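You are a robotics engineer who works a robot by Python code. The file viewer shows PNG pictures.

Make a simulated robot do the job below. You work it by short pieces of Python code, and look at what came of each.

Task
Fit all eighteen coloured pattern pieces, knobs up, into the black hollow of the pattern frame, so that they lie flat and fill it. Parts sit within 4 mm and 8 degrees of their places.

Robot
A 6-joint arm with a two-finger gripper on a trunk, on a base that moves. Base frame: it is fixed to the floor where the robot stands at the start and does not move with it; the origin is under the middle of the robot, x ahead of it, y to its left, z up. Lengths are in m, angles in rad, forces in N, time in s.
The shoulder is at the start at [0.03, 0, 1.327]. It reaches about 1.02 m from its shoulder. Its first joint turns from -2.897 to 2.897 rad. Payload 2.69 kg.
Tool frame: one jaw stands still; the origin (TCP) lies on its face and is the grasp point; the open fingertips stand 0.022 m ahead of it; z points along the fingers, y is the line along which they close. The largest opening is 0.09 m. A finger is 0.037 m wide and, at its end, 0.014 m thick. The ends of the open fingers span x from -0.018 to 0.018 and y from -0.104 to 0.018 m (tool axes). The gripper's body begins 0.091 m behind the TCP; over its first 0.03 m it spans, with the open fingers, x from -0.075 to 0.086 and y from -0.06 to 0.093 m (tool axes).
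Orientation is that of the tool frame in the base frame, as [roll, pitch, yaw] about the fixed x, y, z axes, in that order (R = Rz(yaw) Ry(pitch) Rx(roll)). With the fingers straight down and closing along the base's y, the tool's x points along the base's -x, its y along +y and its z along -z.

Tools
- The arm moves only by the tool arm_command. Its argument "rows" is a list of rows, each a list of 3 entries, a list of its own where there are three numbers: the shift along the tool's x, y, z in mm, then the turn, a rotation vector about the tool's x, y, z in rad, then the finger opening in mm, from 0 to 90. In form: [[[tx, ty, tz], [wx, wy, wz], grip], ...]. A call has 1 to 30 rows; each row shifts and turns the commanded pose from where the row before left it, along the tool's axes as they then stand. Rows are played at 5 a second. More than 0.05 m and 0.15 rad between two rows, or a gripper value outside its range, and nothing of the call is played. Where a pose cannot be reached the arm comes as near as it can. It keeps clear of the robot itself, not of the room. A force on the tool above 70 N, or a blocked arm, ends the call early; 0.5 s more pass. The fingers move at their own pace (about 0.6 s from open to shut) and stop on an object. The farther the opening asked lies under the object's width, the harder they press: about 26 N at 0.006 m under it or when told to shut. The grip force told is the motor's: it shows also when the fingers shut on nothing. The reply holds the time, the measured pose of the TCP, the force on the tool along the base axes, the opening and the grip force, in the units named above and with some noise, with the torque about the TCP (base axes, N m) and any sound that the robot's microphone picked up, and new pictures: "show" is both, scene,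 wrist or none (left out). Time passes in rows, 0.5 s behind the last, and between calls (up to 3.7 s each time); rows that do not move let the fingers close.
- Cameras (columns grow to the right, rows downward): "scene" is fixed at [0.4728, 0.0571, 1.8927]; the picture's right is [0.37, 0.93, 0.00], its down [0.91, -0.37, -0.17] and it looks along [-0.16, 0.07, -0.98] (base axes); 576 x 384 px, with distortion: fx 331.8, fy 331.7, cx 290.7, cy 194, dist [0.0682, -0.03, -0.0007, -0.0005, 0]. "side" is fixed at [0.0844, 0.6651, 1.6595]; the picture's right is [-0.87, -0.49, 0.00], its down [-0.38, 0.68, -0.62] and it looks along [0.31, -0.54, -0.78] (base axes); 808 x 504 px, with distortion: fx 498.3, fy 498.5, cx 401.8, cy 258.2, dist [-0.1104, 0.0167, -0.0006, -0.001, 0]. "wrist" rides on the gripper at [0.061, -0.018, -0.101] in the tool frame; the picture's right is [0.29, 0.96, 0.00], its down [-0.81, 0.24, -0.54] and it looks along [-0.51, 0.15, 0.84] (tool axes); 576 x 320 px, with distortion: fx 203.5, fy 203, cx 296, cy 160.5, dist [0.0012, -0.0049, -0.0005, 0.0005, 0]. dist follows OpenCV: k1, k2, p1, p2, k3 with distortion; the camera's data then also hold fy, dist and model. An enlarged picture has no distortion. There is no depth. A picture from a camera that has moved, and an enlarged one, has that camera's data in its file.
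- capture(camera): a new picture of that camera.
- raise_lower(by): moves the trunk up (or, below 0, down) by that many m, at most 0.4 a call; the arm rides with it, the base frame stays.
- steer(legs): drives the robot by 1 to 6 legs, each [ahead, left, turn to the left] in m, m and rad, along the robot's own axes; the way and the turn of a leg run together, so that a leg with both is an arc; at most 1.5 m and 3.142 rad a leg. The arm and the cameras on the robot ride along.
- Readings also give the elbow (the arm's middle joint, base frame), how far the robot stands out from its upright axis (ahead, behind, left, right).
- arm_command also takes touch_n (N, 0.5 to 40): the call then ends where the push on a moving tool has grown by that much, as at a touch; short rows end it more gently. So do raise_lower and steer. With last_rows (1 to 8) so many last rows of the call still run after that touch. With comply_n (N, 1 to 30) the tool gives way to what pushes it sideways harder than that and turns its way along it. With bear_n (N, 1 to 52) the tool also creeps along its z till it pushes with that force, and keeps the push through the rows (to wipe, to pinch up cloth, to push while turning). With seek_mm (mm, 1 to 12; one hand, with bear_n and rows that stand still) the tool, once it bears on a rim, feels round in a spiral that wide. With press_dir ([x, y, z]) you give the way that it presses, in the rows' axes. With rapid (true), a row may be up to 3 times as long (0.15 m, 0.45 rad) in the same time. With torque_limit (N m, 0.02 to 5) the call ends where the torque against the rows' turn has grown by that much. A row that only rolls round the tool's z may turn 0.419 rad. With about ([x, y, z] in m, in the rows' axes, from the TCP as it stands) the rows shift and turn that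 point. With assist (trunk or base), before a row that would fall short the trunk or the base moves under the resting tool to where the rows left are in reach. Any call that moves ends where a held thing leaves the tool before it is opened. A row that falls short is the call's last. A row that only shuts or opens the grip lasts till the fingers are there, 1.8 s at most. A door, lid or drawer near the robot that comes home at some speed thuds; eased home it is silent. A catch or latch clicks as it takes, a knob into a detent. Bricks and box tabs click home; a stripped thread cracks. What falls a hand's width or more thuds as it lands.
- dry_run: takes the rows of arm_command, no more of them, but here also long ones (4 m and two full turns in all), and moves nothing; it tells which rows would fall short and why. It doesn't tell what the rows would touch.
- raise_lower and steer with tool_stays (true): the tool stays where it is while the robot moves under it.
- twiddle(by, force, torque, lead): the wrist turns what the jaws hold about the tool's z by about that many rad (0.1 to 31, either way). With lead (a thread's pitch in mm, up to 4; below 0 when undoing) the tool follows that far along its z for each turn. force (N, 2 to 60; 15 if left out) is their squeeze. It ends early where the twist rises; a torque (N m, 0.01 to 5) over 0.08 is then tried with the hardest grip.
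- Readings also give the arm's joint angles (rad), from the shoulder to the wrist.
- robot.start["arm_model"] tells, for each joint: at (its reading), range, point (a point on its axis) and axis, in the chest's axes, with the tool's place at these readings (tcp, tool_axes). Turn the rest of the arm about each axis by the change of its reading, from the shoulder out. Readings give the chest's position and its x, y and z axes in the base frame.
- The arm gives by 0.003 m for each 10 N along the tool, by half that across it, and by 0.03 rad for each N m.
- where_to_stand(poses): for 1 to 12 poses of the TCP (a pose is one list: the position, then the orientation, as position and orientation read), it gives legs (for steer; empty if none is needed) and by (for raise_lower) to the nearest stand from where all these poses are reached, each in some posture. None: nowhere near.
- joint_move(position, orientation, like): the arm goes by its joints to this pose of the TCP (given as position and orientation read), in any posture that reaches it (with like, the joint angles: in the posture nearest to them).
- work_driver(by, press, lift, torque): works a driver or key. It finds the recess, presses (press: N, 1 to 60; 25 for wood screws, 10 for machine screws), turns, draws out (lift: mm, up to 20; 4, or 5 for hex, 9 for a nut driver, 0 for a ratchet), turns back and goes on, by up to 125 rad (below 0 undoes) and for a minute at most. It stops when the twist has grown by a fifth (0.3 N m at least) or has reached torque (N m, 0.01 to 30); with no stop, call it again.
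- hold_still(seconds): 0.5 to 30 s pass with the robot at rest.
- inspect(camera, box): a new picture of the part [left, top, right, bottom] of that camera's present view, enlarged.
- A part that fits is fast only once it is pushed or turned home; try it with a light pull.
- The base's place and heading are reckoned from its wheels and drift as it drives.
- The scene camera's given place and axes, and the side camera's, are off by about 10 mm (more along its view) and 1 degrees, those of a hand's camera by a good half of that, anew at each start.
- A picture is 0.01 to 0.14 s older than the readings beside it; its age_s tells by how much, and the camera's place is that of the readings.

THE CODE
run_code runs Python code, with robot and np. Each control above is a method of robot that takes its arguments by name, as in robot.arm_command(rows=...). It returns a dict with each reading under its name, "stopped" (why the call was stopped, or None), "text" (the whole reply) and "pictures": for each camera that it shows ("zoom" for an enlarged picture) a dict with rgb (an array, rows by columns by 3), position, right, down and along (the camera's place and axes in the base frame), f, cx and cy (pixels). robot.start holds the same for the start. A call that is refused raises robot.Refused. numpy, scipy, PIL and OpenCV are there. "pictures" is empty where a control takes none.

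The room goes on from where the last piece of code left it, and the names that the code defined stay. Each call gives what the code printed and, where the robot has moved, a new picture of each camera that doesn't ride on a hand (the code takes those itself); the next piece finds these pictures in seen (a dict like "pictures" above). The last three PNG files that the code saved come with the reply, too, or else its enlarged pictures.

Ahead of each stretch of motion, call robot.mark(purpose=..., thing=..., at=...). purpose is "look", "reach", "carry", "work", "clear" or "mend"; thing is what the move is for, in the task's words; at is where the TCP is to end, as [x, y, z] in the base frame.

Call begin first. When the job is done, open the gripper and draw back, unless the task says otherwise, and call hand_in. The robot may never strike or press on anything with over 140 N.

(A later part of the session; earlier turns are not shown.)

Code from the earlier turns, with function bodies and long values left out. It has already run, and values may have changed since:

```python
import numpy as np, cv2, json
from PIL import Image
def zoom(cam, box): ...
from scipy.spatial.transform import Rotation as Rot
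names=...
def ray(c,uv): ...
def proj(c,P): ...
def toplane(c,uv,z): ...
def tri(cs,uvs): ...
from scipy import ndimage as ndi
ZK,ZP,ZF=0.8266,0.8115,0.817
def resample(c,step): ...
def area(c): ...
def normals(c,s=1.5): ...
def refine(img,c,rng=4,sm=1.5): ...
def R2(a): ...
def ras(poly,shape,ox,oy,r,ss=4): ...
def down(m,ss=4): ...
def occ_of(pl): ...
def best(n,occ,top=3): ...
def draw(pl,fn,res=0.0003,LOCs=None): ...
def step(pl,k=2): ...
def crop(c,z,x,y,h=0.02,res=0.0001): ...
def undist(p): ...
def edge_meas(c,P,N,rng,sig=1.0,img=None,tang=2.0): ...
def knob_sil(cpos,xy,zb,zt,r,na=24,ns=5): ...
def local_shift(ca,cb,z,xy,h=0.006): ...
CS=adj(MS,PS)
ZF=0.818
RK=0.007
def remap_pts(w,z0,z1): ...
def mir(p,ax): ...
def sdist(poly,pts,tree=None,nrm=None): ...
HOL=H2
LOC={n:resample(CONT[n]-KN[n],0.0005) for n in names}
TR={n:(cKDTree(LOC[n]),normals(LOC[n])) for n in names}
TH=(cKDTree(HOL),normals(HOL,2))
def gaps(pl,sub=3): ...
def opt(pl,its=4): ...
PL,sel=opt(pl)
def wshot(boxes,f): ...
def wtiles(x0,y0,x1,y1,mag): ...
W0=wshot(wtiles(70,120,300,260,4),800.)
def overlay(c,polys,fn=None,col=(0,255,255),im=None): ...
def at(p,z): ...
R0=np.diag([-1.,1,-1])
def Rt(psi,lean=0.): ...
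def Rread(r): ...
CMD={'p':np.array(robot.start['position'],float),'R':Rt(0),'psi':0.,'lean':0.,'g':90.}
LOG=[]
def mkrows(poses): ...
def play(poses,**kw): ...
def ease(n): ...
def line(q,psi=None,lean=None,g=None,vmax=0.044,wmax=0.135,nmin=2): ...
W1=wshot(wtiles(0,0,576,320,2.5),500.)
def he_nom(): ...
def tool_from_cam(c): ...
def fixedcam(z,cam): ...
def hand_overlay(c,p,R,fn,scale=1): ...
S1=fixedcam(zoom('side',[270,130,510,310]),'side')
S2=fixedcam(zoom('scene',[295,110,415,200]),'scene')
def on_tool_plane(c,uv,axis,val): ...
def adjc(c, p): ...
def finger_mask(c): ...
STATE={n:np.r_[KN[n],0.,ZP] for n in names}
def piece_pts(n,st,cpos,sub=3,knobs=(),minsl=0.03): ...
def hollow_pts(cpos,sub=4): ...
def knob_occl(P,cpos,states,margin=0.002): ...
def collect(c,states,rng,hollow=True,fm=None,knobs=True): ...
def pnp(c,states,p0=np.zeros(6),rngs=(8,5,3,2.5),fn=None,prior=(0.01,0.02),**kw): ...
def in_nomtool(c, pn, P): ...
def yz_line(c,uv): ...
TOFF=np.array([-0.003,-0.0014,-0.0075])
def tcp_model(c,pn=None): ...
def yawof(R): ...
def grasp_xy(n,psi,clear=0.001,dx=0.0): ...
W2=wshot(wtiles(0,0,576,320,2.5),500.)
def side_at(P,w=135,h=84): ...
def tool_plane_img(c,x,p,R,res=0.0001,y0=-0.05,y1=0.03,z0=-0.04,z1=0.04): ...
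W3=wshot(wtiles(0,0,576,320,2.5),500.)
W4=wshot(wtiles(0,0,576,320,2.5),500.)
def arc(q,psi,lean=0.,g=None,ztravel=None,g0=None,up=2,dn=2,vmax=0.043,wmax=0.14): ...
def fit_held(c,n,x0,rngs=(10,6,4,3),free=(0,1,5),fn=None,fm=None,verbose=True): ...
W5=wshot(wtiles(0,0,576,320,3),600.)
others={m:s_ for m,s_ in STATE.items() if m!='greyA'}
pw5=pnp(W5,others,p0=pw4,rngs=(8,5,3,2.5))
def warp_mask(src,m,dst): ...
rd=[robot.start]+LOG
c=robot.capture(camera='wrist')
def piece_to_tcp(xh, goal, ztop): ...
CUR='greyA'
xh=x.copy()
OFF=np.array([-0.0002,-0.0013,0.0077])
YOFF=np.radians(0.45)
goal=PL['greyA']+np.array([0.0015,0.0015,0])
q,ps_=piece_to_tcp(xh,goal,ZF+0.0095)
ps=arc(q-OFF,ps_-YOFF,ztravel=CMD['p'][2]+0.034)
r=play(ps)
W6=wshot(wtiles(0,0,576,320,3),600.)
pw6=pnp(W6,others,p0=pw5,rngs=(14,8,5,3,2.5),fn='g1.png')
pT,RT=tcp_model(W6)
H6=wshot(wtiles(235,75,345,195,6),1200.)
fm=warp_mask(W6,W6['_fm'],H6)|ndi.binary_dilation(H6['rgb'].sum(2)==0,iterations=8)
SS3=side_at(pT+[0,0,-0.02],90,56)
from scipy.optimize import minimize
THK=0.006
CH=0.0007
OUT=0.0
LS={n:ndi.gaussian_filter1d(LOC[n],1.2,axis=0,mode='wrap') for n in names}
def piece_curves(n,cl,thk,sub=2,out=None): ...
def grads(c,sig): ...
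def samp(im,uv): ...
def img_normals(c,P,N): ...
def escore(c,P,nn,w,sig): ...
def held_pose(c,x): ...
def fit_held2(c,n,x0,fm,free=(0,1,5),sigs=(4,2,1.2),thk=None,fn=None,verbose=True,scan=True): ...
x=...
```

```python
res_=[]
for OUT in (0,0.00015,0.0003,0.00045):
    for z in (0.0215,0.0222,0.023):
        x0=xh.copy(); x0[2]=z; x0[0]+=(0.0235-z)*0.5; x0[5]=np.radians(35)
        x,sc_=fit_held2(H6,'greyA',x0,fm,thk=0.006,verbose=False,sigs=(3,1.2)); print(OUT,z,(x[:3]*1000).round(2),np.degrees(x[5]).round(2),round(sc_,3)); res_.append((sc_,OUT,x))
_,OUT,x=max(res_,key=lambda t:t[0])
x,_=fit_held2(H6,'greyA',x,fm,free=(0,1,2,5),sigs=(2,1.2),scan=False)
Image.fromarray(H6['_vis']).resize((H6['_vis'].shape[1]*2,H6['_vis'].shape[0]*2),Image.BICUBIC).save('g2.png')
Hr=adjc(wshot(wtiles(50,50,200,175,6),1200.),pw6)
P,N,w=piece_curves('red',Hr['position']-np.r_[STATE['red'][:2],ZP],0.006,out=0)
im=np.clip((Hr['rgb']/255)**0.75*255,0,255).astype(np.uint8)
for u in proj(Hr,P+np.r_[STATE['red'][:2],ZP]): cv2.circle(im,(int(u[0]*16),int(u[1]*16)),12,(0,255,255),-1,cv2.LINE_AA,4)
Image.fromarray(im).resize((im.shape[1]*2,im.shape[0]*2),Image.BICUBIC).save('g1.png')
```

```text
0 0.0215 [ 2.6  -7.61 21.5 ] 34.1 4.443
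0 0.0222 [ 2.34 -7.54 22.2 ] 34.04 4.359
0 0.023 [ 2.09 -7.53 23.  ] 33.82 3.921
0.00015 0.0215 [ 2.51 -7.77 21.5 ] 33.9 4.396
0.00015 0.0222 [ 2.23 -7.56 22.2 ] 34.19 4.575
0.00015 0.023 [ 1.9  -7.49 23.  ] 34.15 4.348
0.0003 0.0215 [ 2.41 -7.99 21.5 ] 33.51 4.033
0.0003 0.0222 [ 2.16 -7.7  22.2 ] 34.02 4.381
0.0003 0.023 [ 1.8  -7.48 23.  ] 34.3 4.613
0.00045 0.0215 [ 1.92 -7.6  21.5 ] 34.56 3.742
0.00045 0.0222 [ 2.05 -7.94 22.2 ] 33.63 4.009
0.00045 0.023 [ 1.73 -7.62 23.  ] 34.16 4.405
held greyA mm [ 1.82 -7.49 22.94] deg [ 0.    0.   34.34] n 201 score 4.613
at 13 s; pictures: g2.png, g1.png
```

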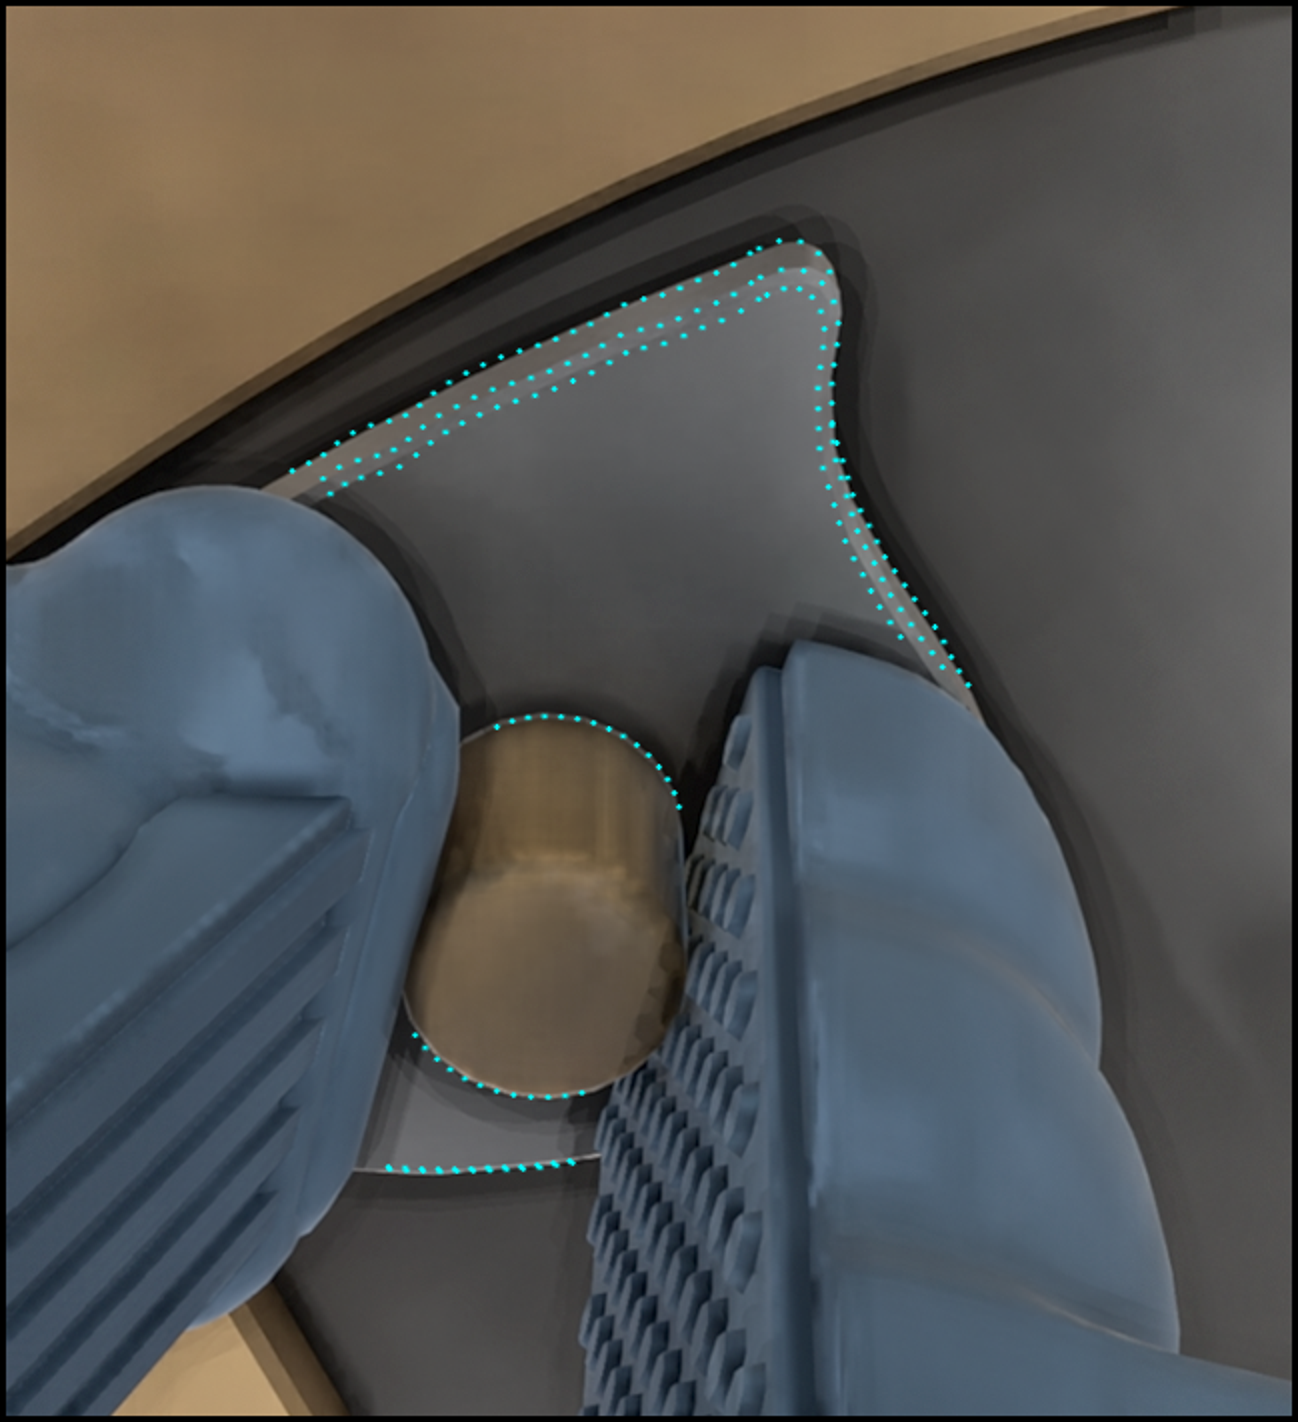

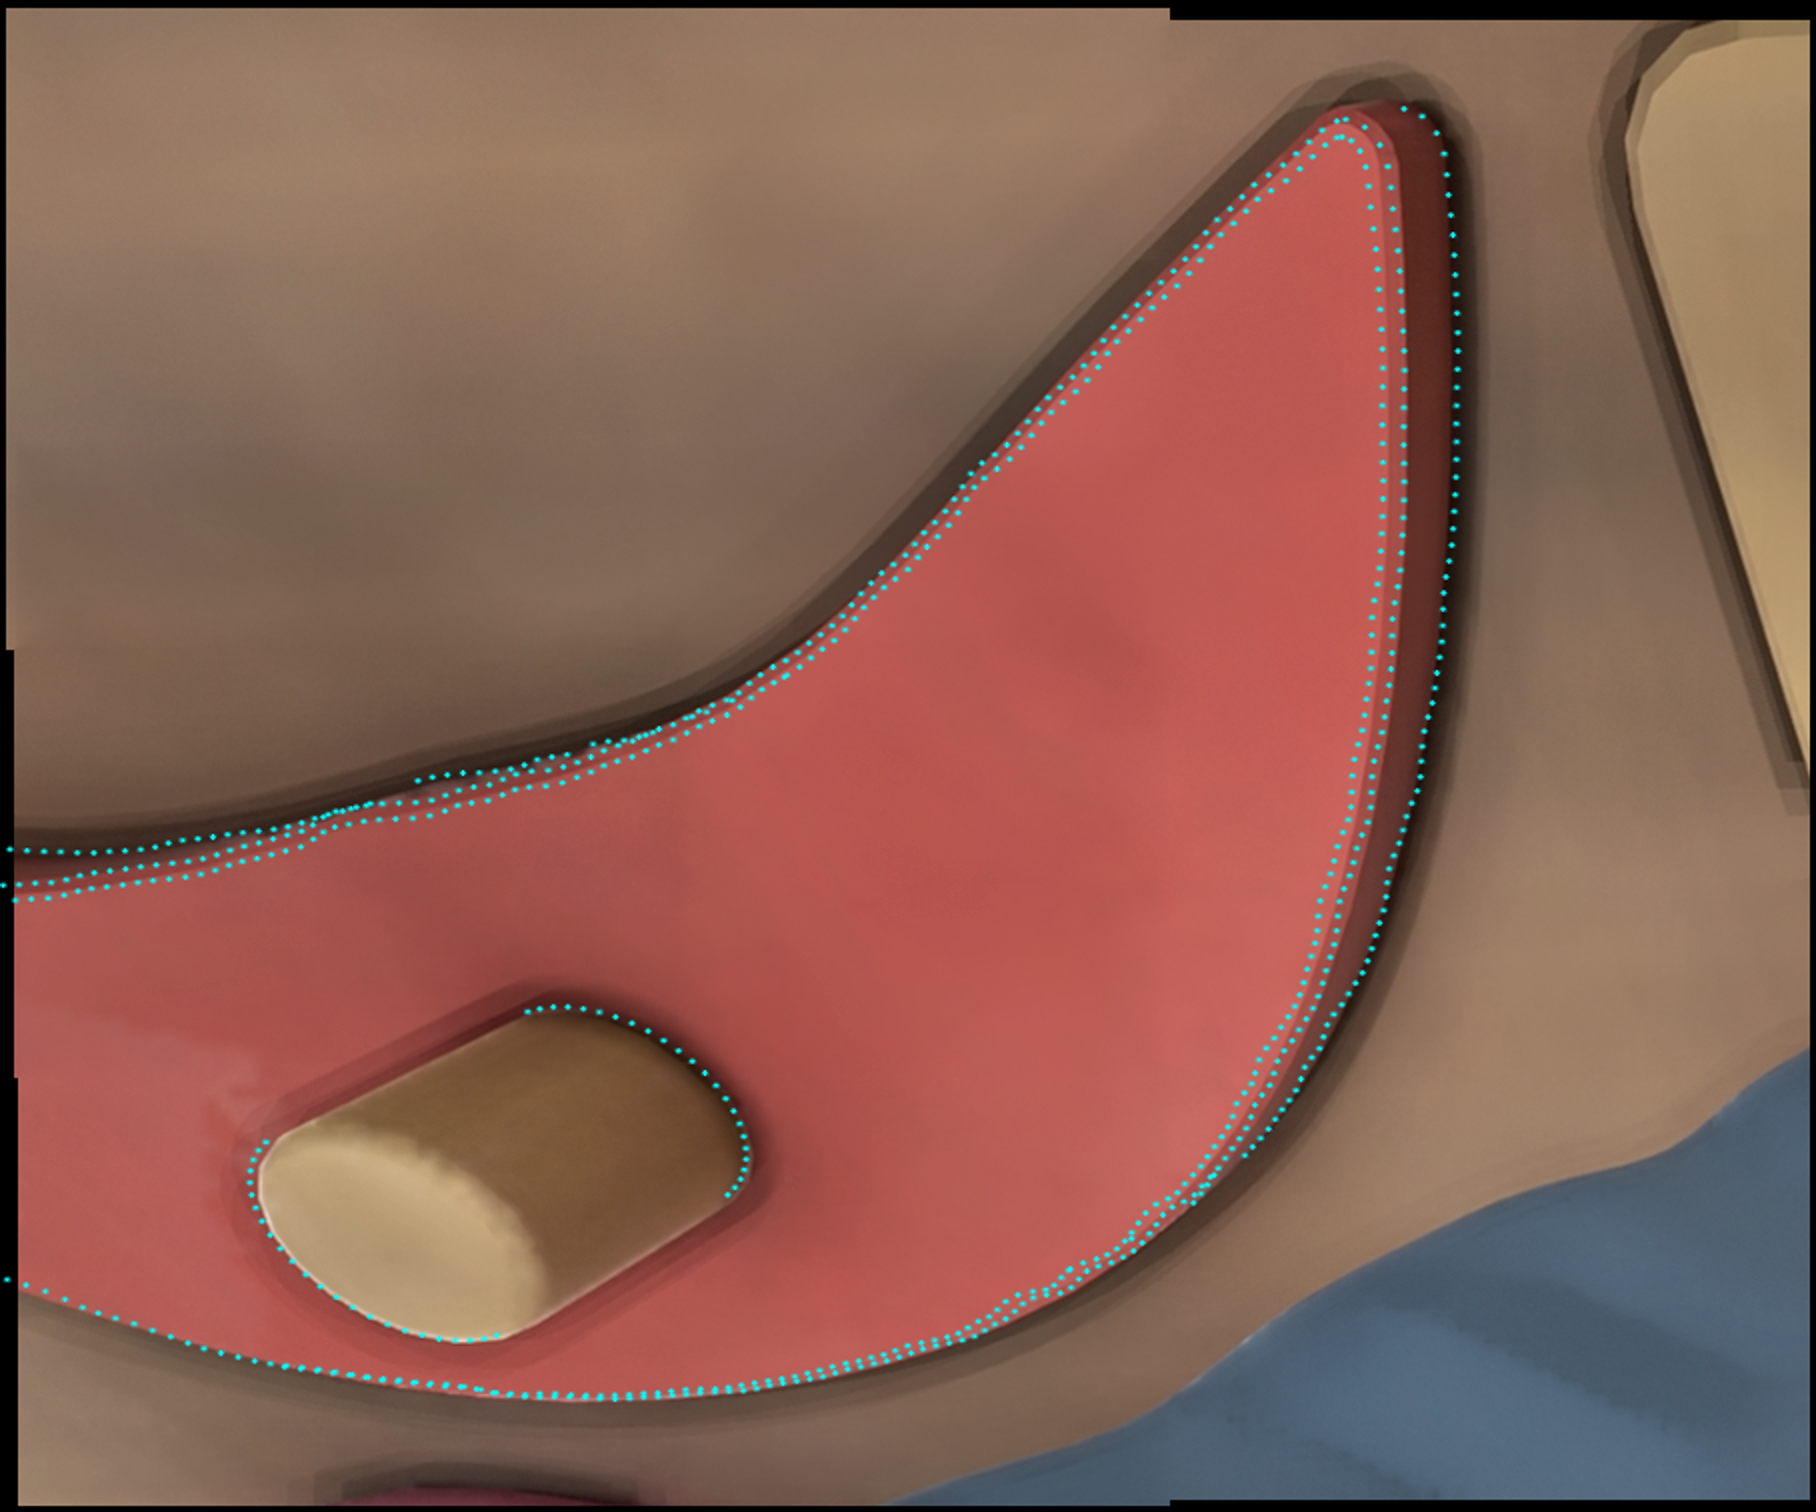

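```python
HS=ndi.gaussian_filter1d(HOL,1.2,axis=0,mode='wrap'); HN=-TH[1]
def hollow_curves(cp,oh,chf,dep,sub=4):
    L=HS[::sub];N=HN[::sub]; v=at(L,ZF)-cp; sl=np.sum(v[:,:2]*N,1)/-v[:,2]; N3=at(N,0)
    m2=sl<1; m3=sl<-0.1
    P=np.r_[at(L+N*(oh-chf),ZF),at(L+N*oh,ZF-chf)[m2],at(L+N*oh,ZF-dep)[m3]]
    return P,np.r_[N3,N3[m2],N3[m3]],np.r_[np.where(sl>1,1,0.5),np.where(sl[m2]>0,1,0.5),np.full(m3.sum(),0.7)],np.r_[np.zeros(len(L)),np.ones(m2.sum()),np.full(m3.sum(),2)],np.r_[sl,sl[m2],sl[m3]]
WH=wshot(wtiles(220,40,576,320,5),1000.)
fmH=warp_mask(W6,W6['_fm'],WH)|ndi.binary_dilation(WH['rgb'].sum(2)==0,iterations=8)
def vis_ok(c,P,fm):
    uv=proj(c,P); h_,w_=fm.shape
    ok=(uv[:,0]>0)&(uv[:,0]<w_-1)&(uv[:,1]>0)&(uv[:,1]<h_-1)&(((P-c['position'])@c['along'])>0.03); ok[ok]=~fm[uv[ok,1].astype(int),uv[ok,0].astype(int)]; return ok
c0=adjc(WH,pw6); grads(WH,1.2);grads(WH,2.0)
P,N,w,kd,sl=hollow_curves(c0['position'],0,0.001,0.006); ok=vis_ok(c0,P,fmH); uv,nn=img_normals(c0,P,N)
def f(y,sig):
    c=adjc(WH,pw6+y[:6]*np.array([.0002]*3+[.001]*3)); P=hollow_curves(c0['position'],y[6]*0.0002,0.001+y[7]*0.0002,0.006+y[8]*0.0005)[0]
    return -escore(c,P[ok],nn[ok],w[ok],sig)/w[ok].sum()+0.003*np.sum(y[:6]**2)
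y=np.zeros(9)
for sig in (2.0,1.2,1.2):
    s=minimize(f,y,args=(sig,),method='Powell',options=dict(xtol=0.01,ftol=1e-5)); y=s.x; print(y.round(2),s.fun)
print('offset into hollow',y[6]*0.2,'chamfer',1+y[7]*0.2,'depth',6+y[8]*0.5)
c=adjc(WH,pw6+y[:6]*np.array([.0002]*3+[.001]*3)); P=hollow_curves(c0['position'],y[6]*0.0002,0.001+y[7]*0.0002,0.006+y[8]*0.0005)[0]
im=WH['rgb'].copy()
for u in proj(c,P[ok]): cv2.circle(im,(int(u[0]*16),int(u[1]*16)),12,(0,255,255),-1,cv2.LINE_AA,4)
Image.fromarray(im).save('g1.png')
```

```text
[-0.66 -0.   -0.3  -0.86 -0.17 -0.84  0.32  0.08 -0.1 ] -5.56617118329316
[-0.7  -0.   -0.31 -0.83 -0.17 -0.84  0.32  0.08 -0.  ] -5.233552184249094
[-0.7  -0.   -0.31 -0.83 -0.17 -0.84  0.32  0.08 -0.  ] -5.233554335907361
offset into hollow 0.0631400097732872 chamfer 1.0157197350327392 depth 5.9998894124412585
at 13 s; pictures: g1.png
```

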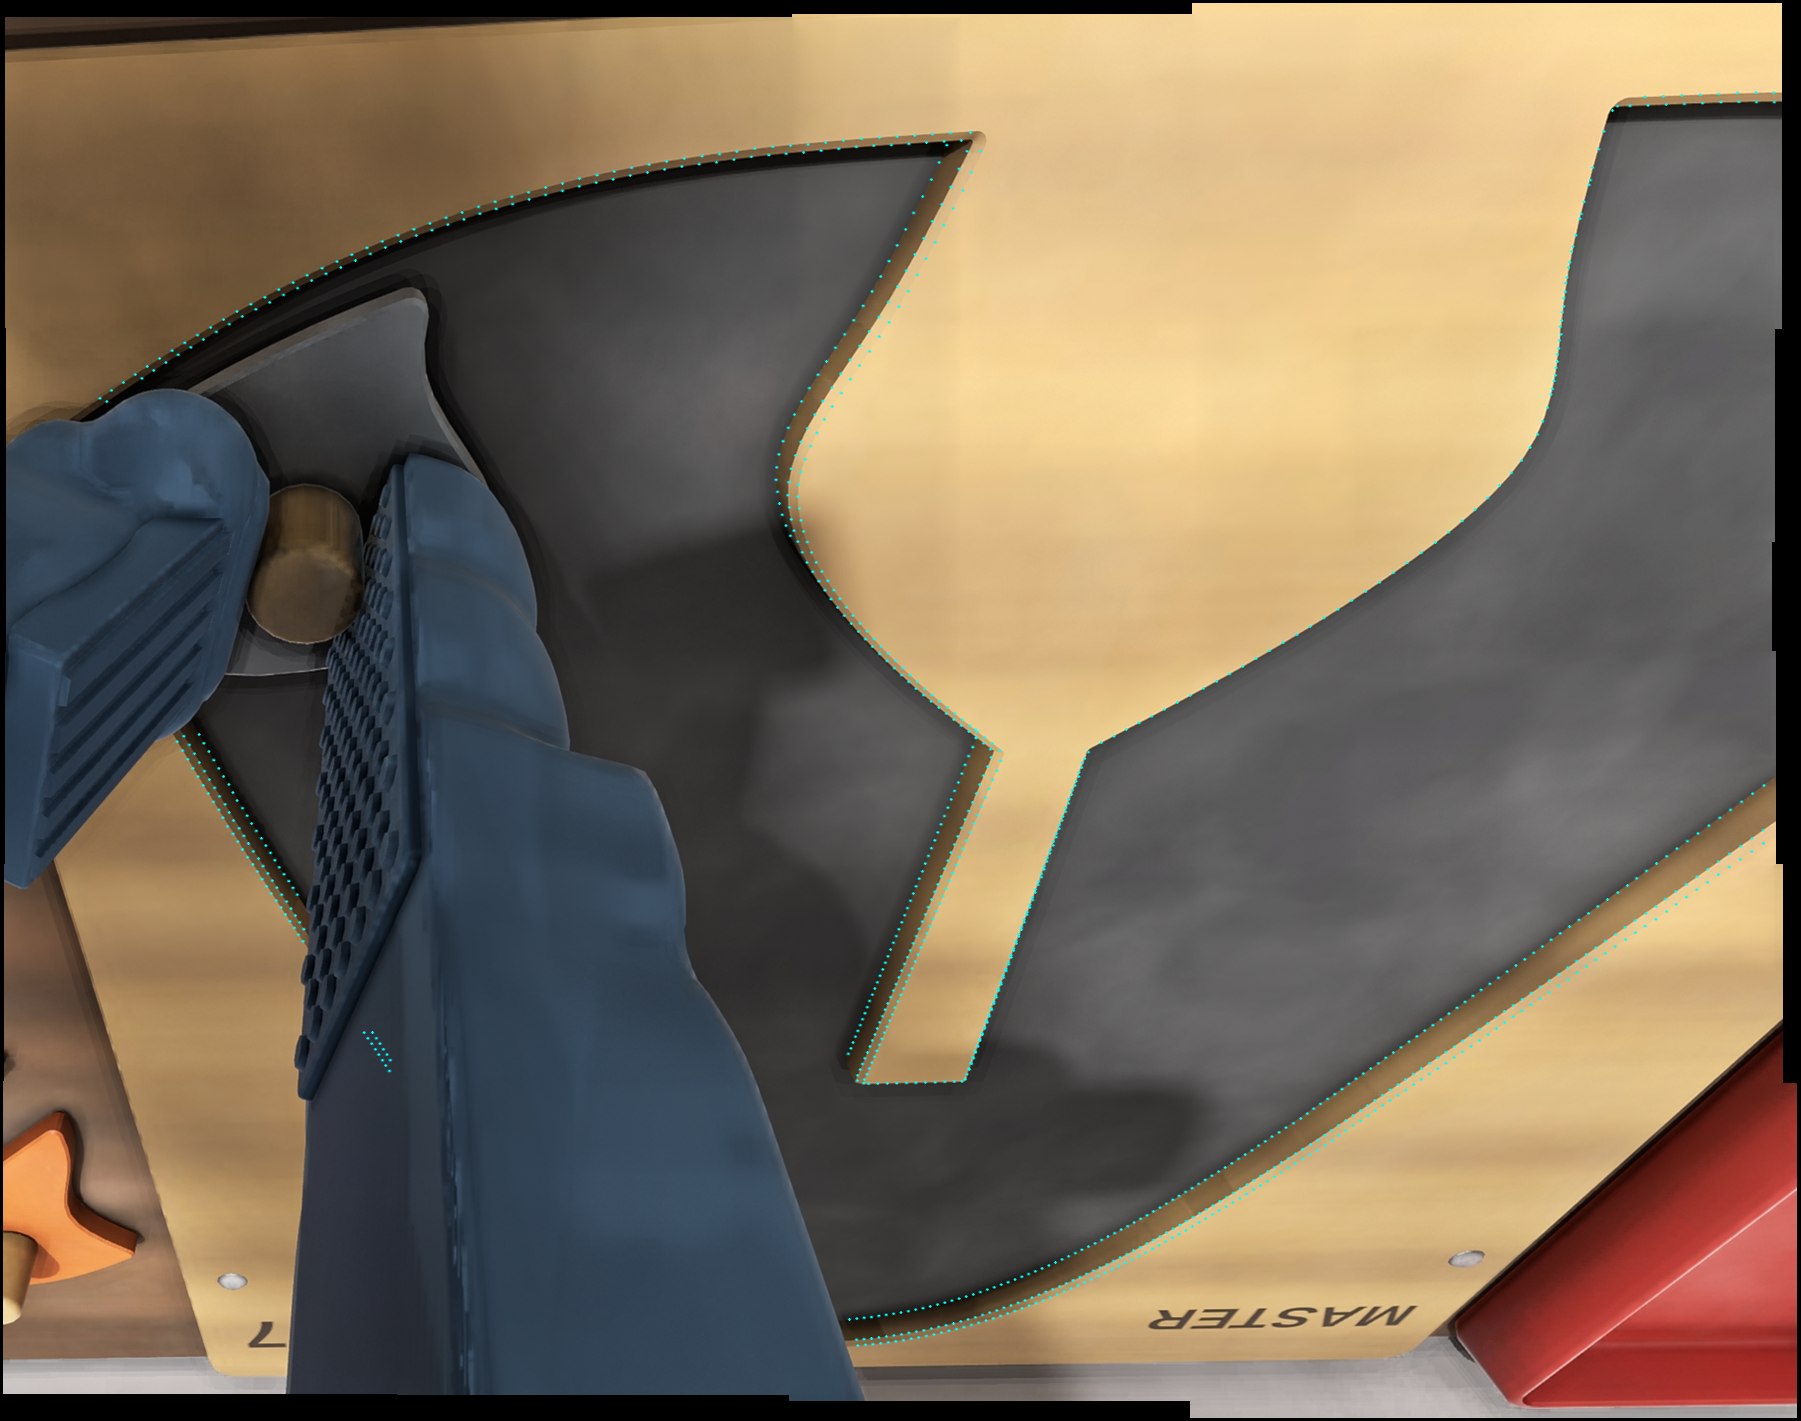

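```python
OUT=0.00027; OH=0.00006
def piece_pts(n,st,cpos,sub=3,knobs=(),minsl=0.03):
    nn=TR[n][1][::sub]@R2(st[2]).T; p=LS[n][::sub]@R2(st[2]).T+st[:2]+nn*OUT
    v=at(p,st[3])-cpos; sl=np.sum(v[:,:2]*nn,1)/-v[:,2]
    P=np.where((sl>1)[:,None],at(p-nn*CH,st[3]),at(p,st[3]-CH))
    return P,at(nn,0),sl>minsl
def hollow_pts(cpos,sub=4):
    L=HS[::sub]+HN[::sub]*OH; N=HN[::sub]; v=at(L,ZF)-cpos; sl=np.sum(v[:,:2]*N,1)/-v[:,2]
    return np.where((sl>1)[:,None],at(L-N*0.001,ZF),at(L,ZF-0.001)),at(N,0),sl>0.02
def solid(W):
    m=W['_fm']&~ndi.binary_dilation(W['rgb'].sum(2)==0,iterations=8); h,w=m.shape
    l,nl=ndi.label(m); m=np.isin(l,1+np.where(ndi.sum(m,l,range(1,nl+1))>0.02*m.size)[0])
    yy,xx=np.mgrid[:h,:w]; u=(xx-W['cx'])/W['f']; v=(yy-W['cy'])/W['f']
    m|=(v>0.55)&(u<-0.97); m|=(v>0.35)&(u>-0.075)&(u<0.2)
    m=cv2.morphologyEx(m.astype(np.uint8),cv2.MORPH_CLOSE,np.ones((9,9),np.uint8))>0
    return ndi.binary_fill_holes(m)
MCL=(dict(f=W6['f'],cx=W6['cx'],cy=W6['cy']),solid(W6)); MOP=(dict(f=W2['f'],cx=W2['cx'],cy=W2['cy']),solid(W2))
def fmask(c,closed):
    m=warp_mask(*MCL,c)
    if not closed:
        m2=warp_mask(*MOP,c); sh=int(0.04*c['f']); m=m|m2
        for s_ in (sh//2,sh): m[:,:-s_]|=m2[:,s_:]; m[:-s_//2,:-s_]|=m2[(s_+1)//2:,s_:]
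    return m|ndi.binary_dilation(c['rgb'].sum(2)==0,iterations=8)
def held_mask(c,n,x):
    t,Rp=held_pose(c,x); m=np.zeros(c['rgb'].shape[:2],np.uint8)
    for z in (0,-0.003,-0.006): cv2.fillPoly(m,[proj(c,at(LS[n][::4],z)@Rp.T+t).astype(np.int32)],1)
    return ndi.binary_dilation(m,iterations=int(c['f']/60))
def world_of_held(W,x):
    t,Rp=held_pose(adjc(W,W['pnp']),x); return np.r_[t[:2],np.arctan2(Rp[1,0],Rp[0,0]),t[2]]
def wrap(a): return (a+np.pi)%(2*np.pi)-np.pi
def look_held(n,x0,p0,scan=True,box=None,free=(0,1,5),save=True):
    W=wshot(wtiles(0,0,576,320,3),600.)
    t,Rp=held_pose(W,x0); uv=proj(W,at(LS[n][::6],0)@Rp.T+t); uv=(uv-[W['cx'],W['cy']])/W['f']*203.5+[296,160.5]
    lo=np.maximum(uv.min(0)-12,0); hi=np.minimum(uv.max(0)+12,[576,215]); hi=np.maximum(hi,lo+[100,60])
    Hh=wshot(wtiles(int(lo[0]),int(lo[1]),int(hi[0]),int(hi[1]),6),1200.)
    x,sc=fit_held2(Hh,n,x0,fmask(Hh,True),free=free,scan=scan,sigs=(4,2,1.2) if scan else (2.5,1.2))
    W['_fm']=fmask(W,True)|held_mask(W,n,x)
    pnp(W,{m:s_ for m,s_ in STATE.items() if m!=n},p0=p0,rngs=(14,8,5,3,2.5),fn='g1.png' if save else None)
    if save: Image.fromarray(Hh['_vis']).save('g2.png')
    w=world_of_held(W,x); pT,RT=tcp_model(W)
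    print('piece-nominal mm',((w[:2]-PL[n][:2])*1000).round(2),'deg',np.degrees(wrap(w[2]-PL[n][2])).round(2),'top-ZF',((w[3]-ZF)*1000).round(2),'| true-cmd',((pT-CMD['p'])*1000).round(2),np.degrees(Rot.from_matrix(RT@CMD['R'].T).as_rotvec()).round(2),'true-read',((pT-LOG[-1]['position'])*1000).round(2))
    W['H']=Hh
    return W,x,w
W,xh,w=look_held('greyA',x,pw6)
def corrected(w,goal,xh,dz):
    # command that moves the held piece from measured pose w to goal, and dz up
    da=wrap(goal[2]-w[2]); psi=CMD['psi']+da
    q=CMD['p']+np.r_[goal[:2]-w[:2],dz]+(Rt(CMD['psi'],CMD['lean'])-Rt(psi,CMD['lean']))@xh[:3]
    return q,psi
q,psi=corrected(w,goal,xh,0); dz=ZF-w[3]
ps=[(q+[0,0,-0.001],psi,0,10),(q+[0,0,-0.003],psi,0,10),(q+[0,0,-0.006],psi,0,10),(q+[0,0,dz+0.0015],psi,0,10),(q+[0,0,dz+0.001],psi,0,10)]
r=play(ps)
W,xh,w=look_held('greyA',xh,W['pnp'],scan=False)
```

```text
held greyA mm [ 1.85 -7.49 22.94] deg [ 0.    0.   34.21] n 205 score 4.672
pnp n 590 mad 0.34 p [ 2.6 -0.5  0.7  3.6  3.  -6. ] sd [0.1 0.1 0.  0.3 0.4 0.2]
piece-nominal mm [2.69 1.  ] deg -1.87 top-ZF 9.24 | true-cmd [ 1.24 -1.86  6.89] [-0.18  0.19  0.37] true-read [0.22 0.57 5.95]
t 14.0 pos [0.3694, 0.2113, 0.8347] err [-1.8 -2.9 -0.3] [-0.32  0.04 -0.35] F [-0.3, 0.8, 0.3] gap 0.0128 12.1 stop None
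held greyA mm [ 1.87 -7.51 22.94] deg [ 0.    0.   34.22] n 205 score 4.045
pnp n 538 mad 0.34 p [ 2.5 -2.1  0.5  4.5  2.3 -6.4] sd [0.1 0.1 0.  0.3 0.5 0.2]
piece-nominal mm [-0.08  0.26] deg -0.23 top-ZF 0.88 | true-cmd [-0.24 -3.07  6.74] [-0.3   0.31  0.12] true-read [ 1.54 -0.2   7.06]
at 14 s; pictures: scene, side, g1.png, g2.png
```

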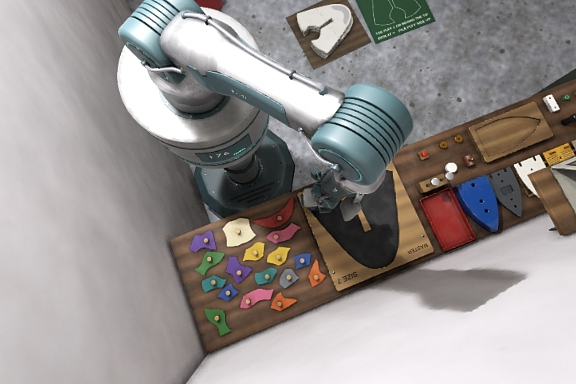

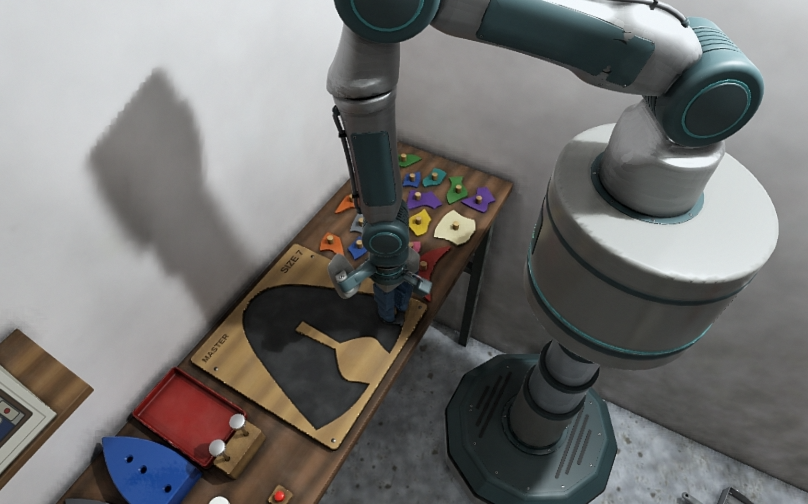

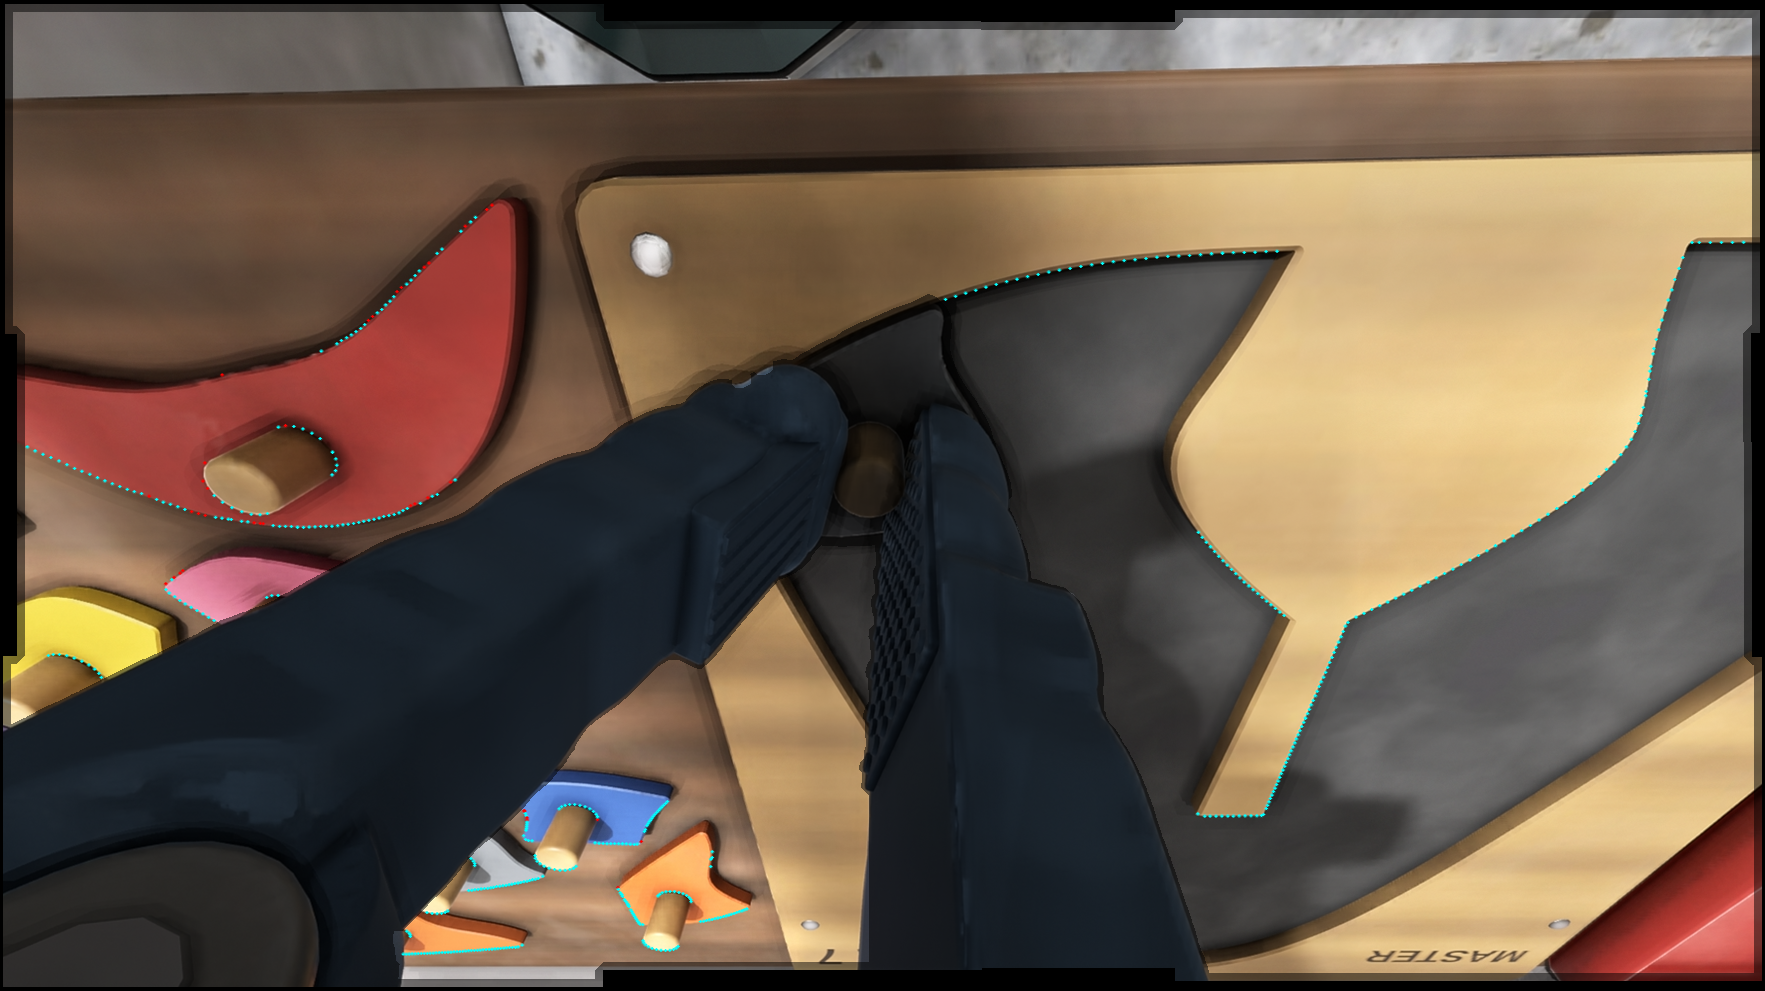

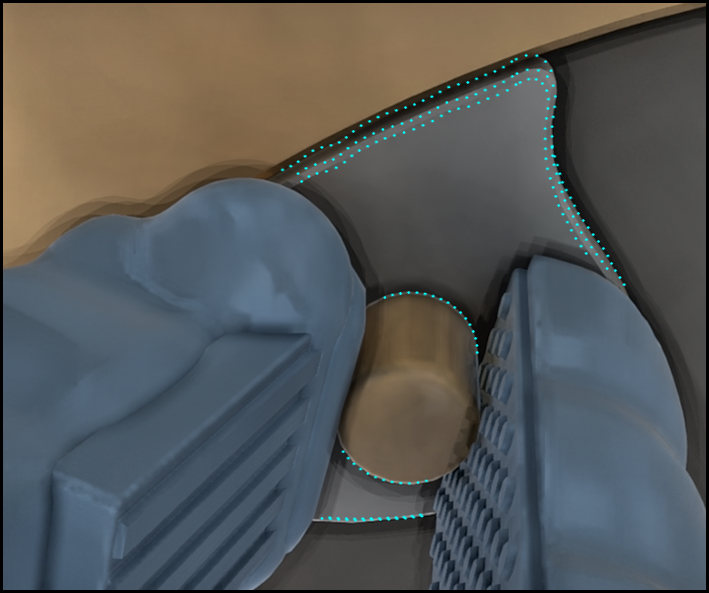

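```python
HIST=[]
def rec(W,tag=''):
    pT,RT=tcp_model(W); HIST.append(dict(tag=tag,cmd=CMD['p'].copy(),Rc=CMD['R'].copy(),true=pT,Rt=RT,r=LOG[-1],pic=tool_from_cam(W)))
rec(W,'low')
h=robot.hold_still(seconds=0.6); LOG.append(h); print(h['position'],h['orientation'],h['joint angles'],h['chest position'],h['chest axes'])
W,xh,w=look_held('greyA',xh,W['pnp'],scan=False,save=False); rec(W,'still')
for r_ in LOG: print(r_['time_s'],r_['position'],r_['orientation'],r_['joint angles'],r_['chest position'],r_['chest axes'][2],r_['trunk travel left (down, up)'])
```

```text
[0.3695, 0.2114, 0.8348] [-3.136, 0.001, 2.826] [-0.557, 1.162, 0.0, 2.058, 0.04, -0.079, 0.831] [0.0034, 0.0023, 1.3256] [[1.0, 0.0, -0.0029], [0.0, 1.0, -0.0016], [0.0029, 0.0016, 1.0]]
held greyA mm [ 1.86 -7.52 22.94] deg [ 0.    0.   34.13] n 205 score 4.07
pnp n 539 mad 0.33 p [ 2.6 -2.1  0.5  4.3  2.3 -6.4] sd [0.1 0.1 0.  0.3 0.5 0.2]
piece-nominal mm [0.02 0.27] deg -0.35 top-ZF 0.93 | true-cmd [-0.16 -3.04  6.8 ] [-0.3   0.29  0.11] true-read [ 1.52 -0.27  7.01]
3.1 [0.3328, 0.262, 1.0122] [-3.138, 0.003, 3.057] [-0.716, 0.695, 0.0, 2.262, -0.026, 0.183, 0.824] [0.0018, 0.001, 1.3262] [0.0022, 0.0016, 1.0] [-0.395, 0.145]
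5.6 [0.473, 0.1239, 0.8533] [3.14, 0.001, 2.531] [-0.272, 1.133, 0.0, 1.918, 0.01, 0.087, 0.873] [0.005, 0.0007, 1.3258] [0.0036, 0.0007, 1.0] [-0.395, 0.145]
6.9 [0.4737, 0.1212, 0.8433] [3.138, 0.001, 2.535] [-0.267, 1.159, 0.0, 1.908, -0.007, 0.07, 0.883] [0.0048, 0.0009, 1.3258] [0.0034, 0.0008, 1.0] [-0.395, 0.145]
9.5 [0.4753, 0.1204, 0.8284] [3.138, 0.001, 2.535] [-0.264, 1.194, 0.0, 1.881, -0.007, 0.061, 0.878] [0.0048, 0.0008, 1.3258] [0.0034, 0.0008, 1.0] [-0.395, 0.145]
10.0 [0.4755, 0.12, 0.8288] [3.138, 0.001, 2.535] [-0.264, 1.194, 0.0, 1.881, -0.003, 0.061, 0.874] [0.0046, 0.0006, 1.3259] [0.0032, 0.0006, 1.0] [-0.395, 0.145]
12.7 [0.3736, 0.2111, 0.8442] [-3.139, 0.001, 2.8] [-0.555, 1.141, 0.0, 2.066, 0.04, -0.068, 0.857] [0.0033, 0.0022, 1.3256] [0.0029, 0.0015, 1.0] [-0.395, 0.145]
14.0 [0.3694, 0.2113, 0.8347] [-3.136, 0.001, 2.826] [-0.557, 1.162, 0.0, 2.058, 0.038, -0.079, 0.833] [0.0034, 0.0023, 1.3256] [0.0029, 0.0016, 1.0] [-0.395, 0.145]
14.6 [0.3695, 0.2114, 0.8348] [-3.136, 0.001, 2.826] [-0.557, 1.162, 0.0, 2.058, 0.04, -0.079, 0.831] [0.0034, 0.0023, 1.3256] [0.0029, 0.0016, 1.0] [-0.395, 0.145]
at 15 s; pictures: scene, side, 316_zoom.png, 317_zoom.png, 318_zoom.png
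```

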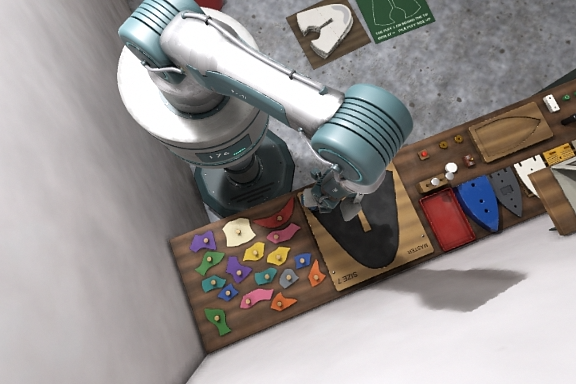

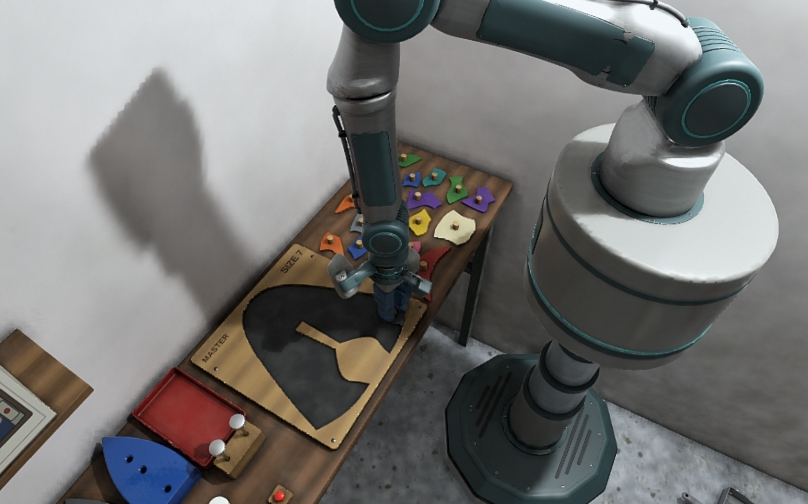

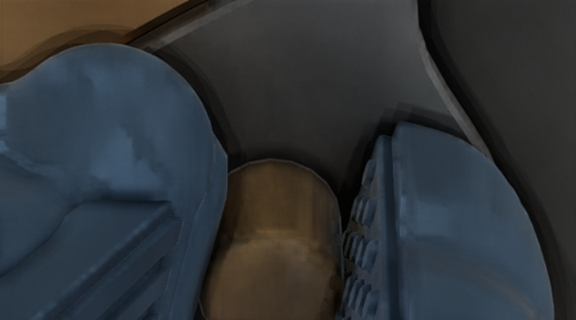

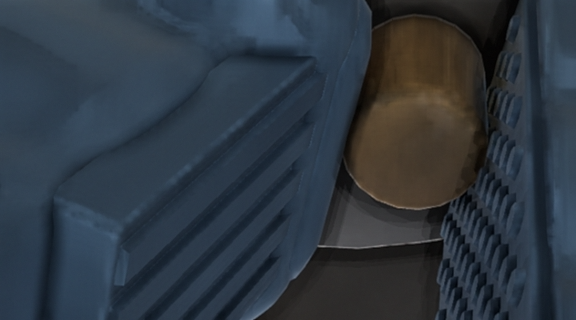

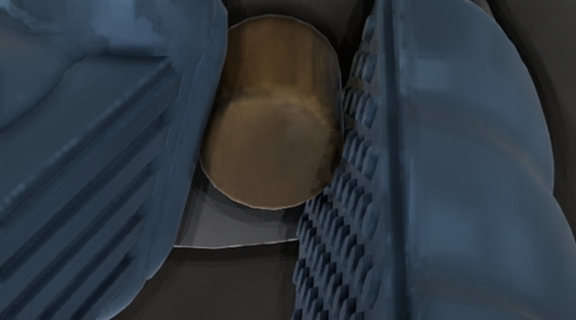

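```python
AM=robot.start['arm_model']; JI=[0,1,3,4,5,6]
def fk(q,chest_p=np.array([0.0014,0.0025,1.3258]),chest_R=np.eye(3)):
    R=np.eye(3);t=np.zeros(3)
    for i in JI:
        a=np.array(AM['axis'][i]);a/=np.linalg.norm(a);p=np.array(AM['point'][i])
        Ri=Rot.from_rotvec(a*(q[i]-AM['at'][i])).as_matrix(); ti=p-Ri@p
        t=R@ti+t;R=R@Ri
    Rr=np.array(AM['tool_axes']).T; u,_,v=np.linalg.svd(Rr); Rr=u@v
    return chest_p+chest_R@(R@np.array(AM['tcp'])+t),chest_R@R@Rr
def chest(r): 
    u,_,v=np.linalg.svd(np.array(r['chest axes']).T); return np.array(r['chest position']),u@v
def jac(q):
    p,R=fk(q);J=[]
    for i in JI:
        q2=np.array(q,float);q2[i]+=1e-5;p2,R2_=fk(q2);J.append(np.r_[p2-p,Rot.from_matrix(R2_@R.T).as_rotvec()]/1e-5)
    return np.array(J).T
Ws=[W0,W1,W2,W3,W4,W5,W6,W]; rs_=[robot.start]+LOG[:6]+[LOG[7]]
for W_,r_ in zip(Ws,rs_):
    p,R=fk(r_['joint angles'],*chest(r_)); pc,Rc=tool_from_cam(W_); pt,Rt_=tcp_model(W_)
    rv=lambda A:(Rot.from_matrix(A@R.T).as_rotvec()*1000).round(1)
    print(r_['time_s'],'read-fk',((r_['position']-p)*1000).round(1),rv(Rread(r_)),'pic-fk',((pc-p)*1000).round(1),rv(Rc),'true-fk',((pt-p)*1000).round(1),rv(Rt_))
print(jac(LOG[-1]['joint angles']).round(3))
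```

```text
0.0 read-fk [ 0.7  3.9 -0.8] [-2.2  0.2 -0.6] pic-fk [-0.9  3.1 -0.5] [-2.2  0.2 -0.6] true-fk [-0.1  1.5  5.6] [-3.5  3.3  6.5]
3.1 read-fk [ 1.2  3.4 -1.9] [-2.2  0.2 -2. ] pic-fk [ 0.7  4.3 -0.9] [-2.  -0.3 -0.4] true-fk [2.6 3.6 5.9] [-3.9  4.2  4.8]
5.6 read-fk [-1.1  2.2 -0.9] [-2.8 -1.4  0.4] pic-fk [-0.4  3.2 -0.6] [-2.1 -0.6  2.8] true-fk [1.2 3.1 5.8] [-3.   4.9  7.6]
6.9 read-fk [1.2 2.5 0.2] [ 0.  -1.   2.5] pic-fk [ 0.2  4.1 -0.5] [-3.4 -0.4  1.9] true-fk [1.8 2.5 6.1] [-2.5  4.3  7. ]
9.5 read-fk [ 1.1  2.7 -0.6] [-0.3 -0.   0.5] pic-fk [-0.4  2.1 -0.5] [-2.6 -1.2  1.3] true-fk [1.3 2.6 5.6] [-2.9  5.3  5. ]
10.0 read-fk [ 1.4  2.3 -0.4] [-0.7  0.1  0.5] pic-fk [-0.1  1.7 -0.3] [-2.9 -1.1  1.3] true-fk [1.6 2.2 5.8] [-3.1  5.5  5.2]
12.7 read-fk [ 1.2  0.9 -0.4] [-2.7  1.3  0.2] pic-fk [-0.6  0.8 -0.9] [-2.7  1.1 -0.5] true-fk [1.4 1.5 5.6] [-3.3  5.1  6.1]
14.6 read-fk [-0.4  2.  -1.5] [-4.1  0.7 -1.7] pic-fk [ 0.6  1.1 -0.1] [-2.2  0.7 -0.3] true-fk [1.2 1.7 5.5] [-3.7  5.   6.2]
[[ 0.21  -0.415 -0.521  0.009 -0.207 -0.   ]
 [-0.338 -0.258 -0.325 -0.016 -0.118 -0.   ]
 [-0.001 -0.399 -0.011  0.    -0.001 -0.   ]
 [ 0.001 -0.529 -0.529 -0.066 -0.494  0.003]
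 [ 0.002  0.849  0.849 -0.039  0.869  0.   ]
 [-1.     0.002  0.002 -0.997 -0.001 -1.   ]]
at 15 s; pictures: none, as the robot has not moved
```

```python
p1,R1=tcp_model(W1)
for a,b in [((425,505),(892,320)),((355,398),(795,635)),((440,638),(850,400)),((848,470),(372,215))]:
    P,e=tri([S1,S2],[np.array(a)/1.6,np.array(b)/2]); print((R1.T@(P-p1)*1000).round(0),round(e*1000,1))
# silhouette of the hand from the scene camera, cut by assumed heights
for b,z in [((920,460),-0.17),((920,310),-0.175),((795,637),-0.14),((252,500),-0.075),((280,450),-0.125),((310,240),-0.115),((355,175),-0.115),((495,628),-0.11)]:
    d=ray(S2,np.array(b)/2)[0]@R1; o=R1.T@(S2['position']-p1); print(b,((o+d*(z-o[2])/d[2])*1000).round(0))
```

```text
[  -8.   89. -174.] 0.3
[ -74.   48. -141.] 0.8
[ -12.   92. -113.] 3.2
[  67.  -19. -134.] 2.5
(920, 460) [ -44.   85. -170.]
(920, 310) [  -8.   96. -175.]
(795, 637) [ -76.   48. -140.]
(252, 500) [ 15. -67. -75.]
(280, 450) [  16.  -63. -125.]
(310, 240) [  73.  -35. -115.]
(355, 175) [  87.  -17. -115.]
(495, 628) [ -46.  -20. -110.]
at 15 s; pictures: none, as the robot has not moved
```

```python
a=fixedcam(zoom('scene',[360,215,576,359]),'scene'); b=fixedcam(zoom('side',[20,40,340,340]),'side')
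def wallimg(c,x):
    ys=np.arange(0.22,0.62,0.001); zs=np.arange(1.15,0.83,-0.001); ZZ,YY=np.meshgrid(zs,ys,indexing='ij')
    uv=proj(c,np.c_[np.full(YY.size,x),YY.ravel(),ZZ.ravel()]).reshape(*YY.shape,2).astype(np.float32)
    return cv2.remap(cv2.cvtColor(c['rgb'],cv2.COLOR_RGB2GRAY).astype(np.float32),uv[...,0],uv[...,1],cv2.INTER_LINEAR,borderMode=cv2.BORDER_REPLICATE)
def hp(i): return cv2.GaussianBlur(i,(0,0),3)-cv2.GaussianBlur(i,(0,0),10)
for x in np.arange(0.664,0.70,0.002):
    i,j=hp(wallimg(a,x))[15:-25,15:-15],hp(wallimg(b,x))[15:-25,15:-15]; print(round(x,3),np.corrcoef(i.ravel(),j.ravel())[0,1].round(4))
Image.fromarray(np.concatenate([wallimg(a,0.676),wallimg(b,0.676)],1).astype(np.uint8)).save('g1.png')
print('right wall floor line',toplane(CS,[(180,130),(303,470)],0.006))
print('table far edge',toplane(CS,[(295,1238),(1200,850),(1750,630)],0.8055))
```

```text
0.664 -0.0539
0.666 0.2247
0.668 0.5649
0.67 0.856
0.672 0.9615
0.674 0.8469
0.676 0.6063
0.678 0.3394
0.68 0.11
0.682 -0.0522
0.684 -0.1503
0.686 -0.2063
0.688 -0.2368
0.69 -0.2517
0.692 -0.2528
0.694 -0.24
0.696 -0.2164
0.698 -0.1874
right wall floor line [[-0.1766 -0.2918  0.006 ]
 [ 0.177  -0.2915  0.006 ]]
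table far edge [[ 0.6681 -0.2786  0.8055]
 [ 0.6642  0.2292  0.8055]
 [ 0.6692  0.5517  0.8055]]
at 15 s; pictures: g1.png
```

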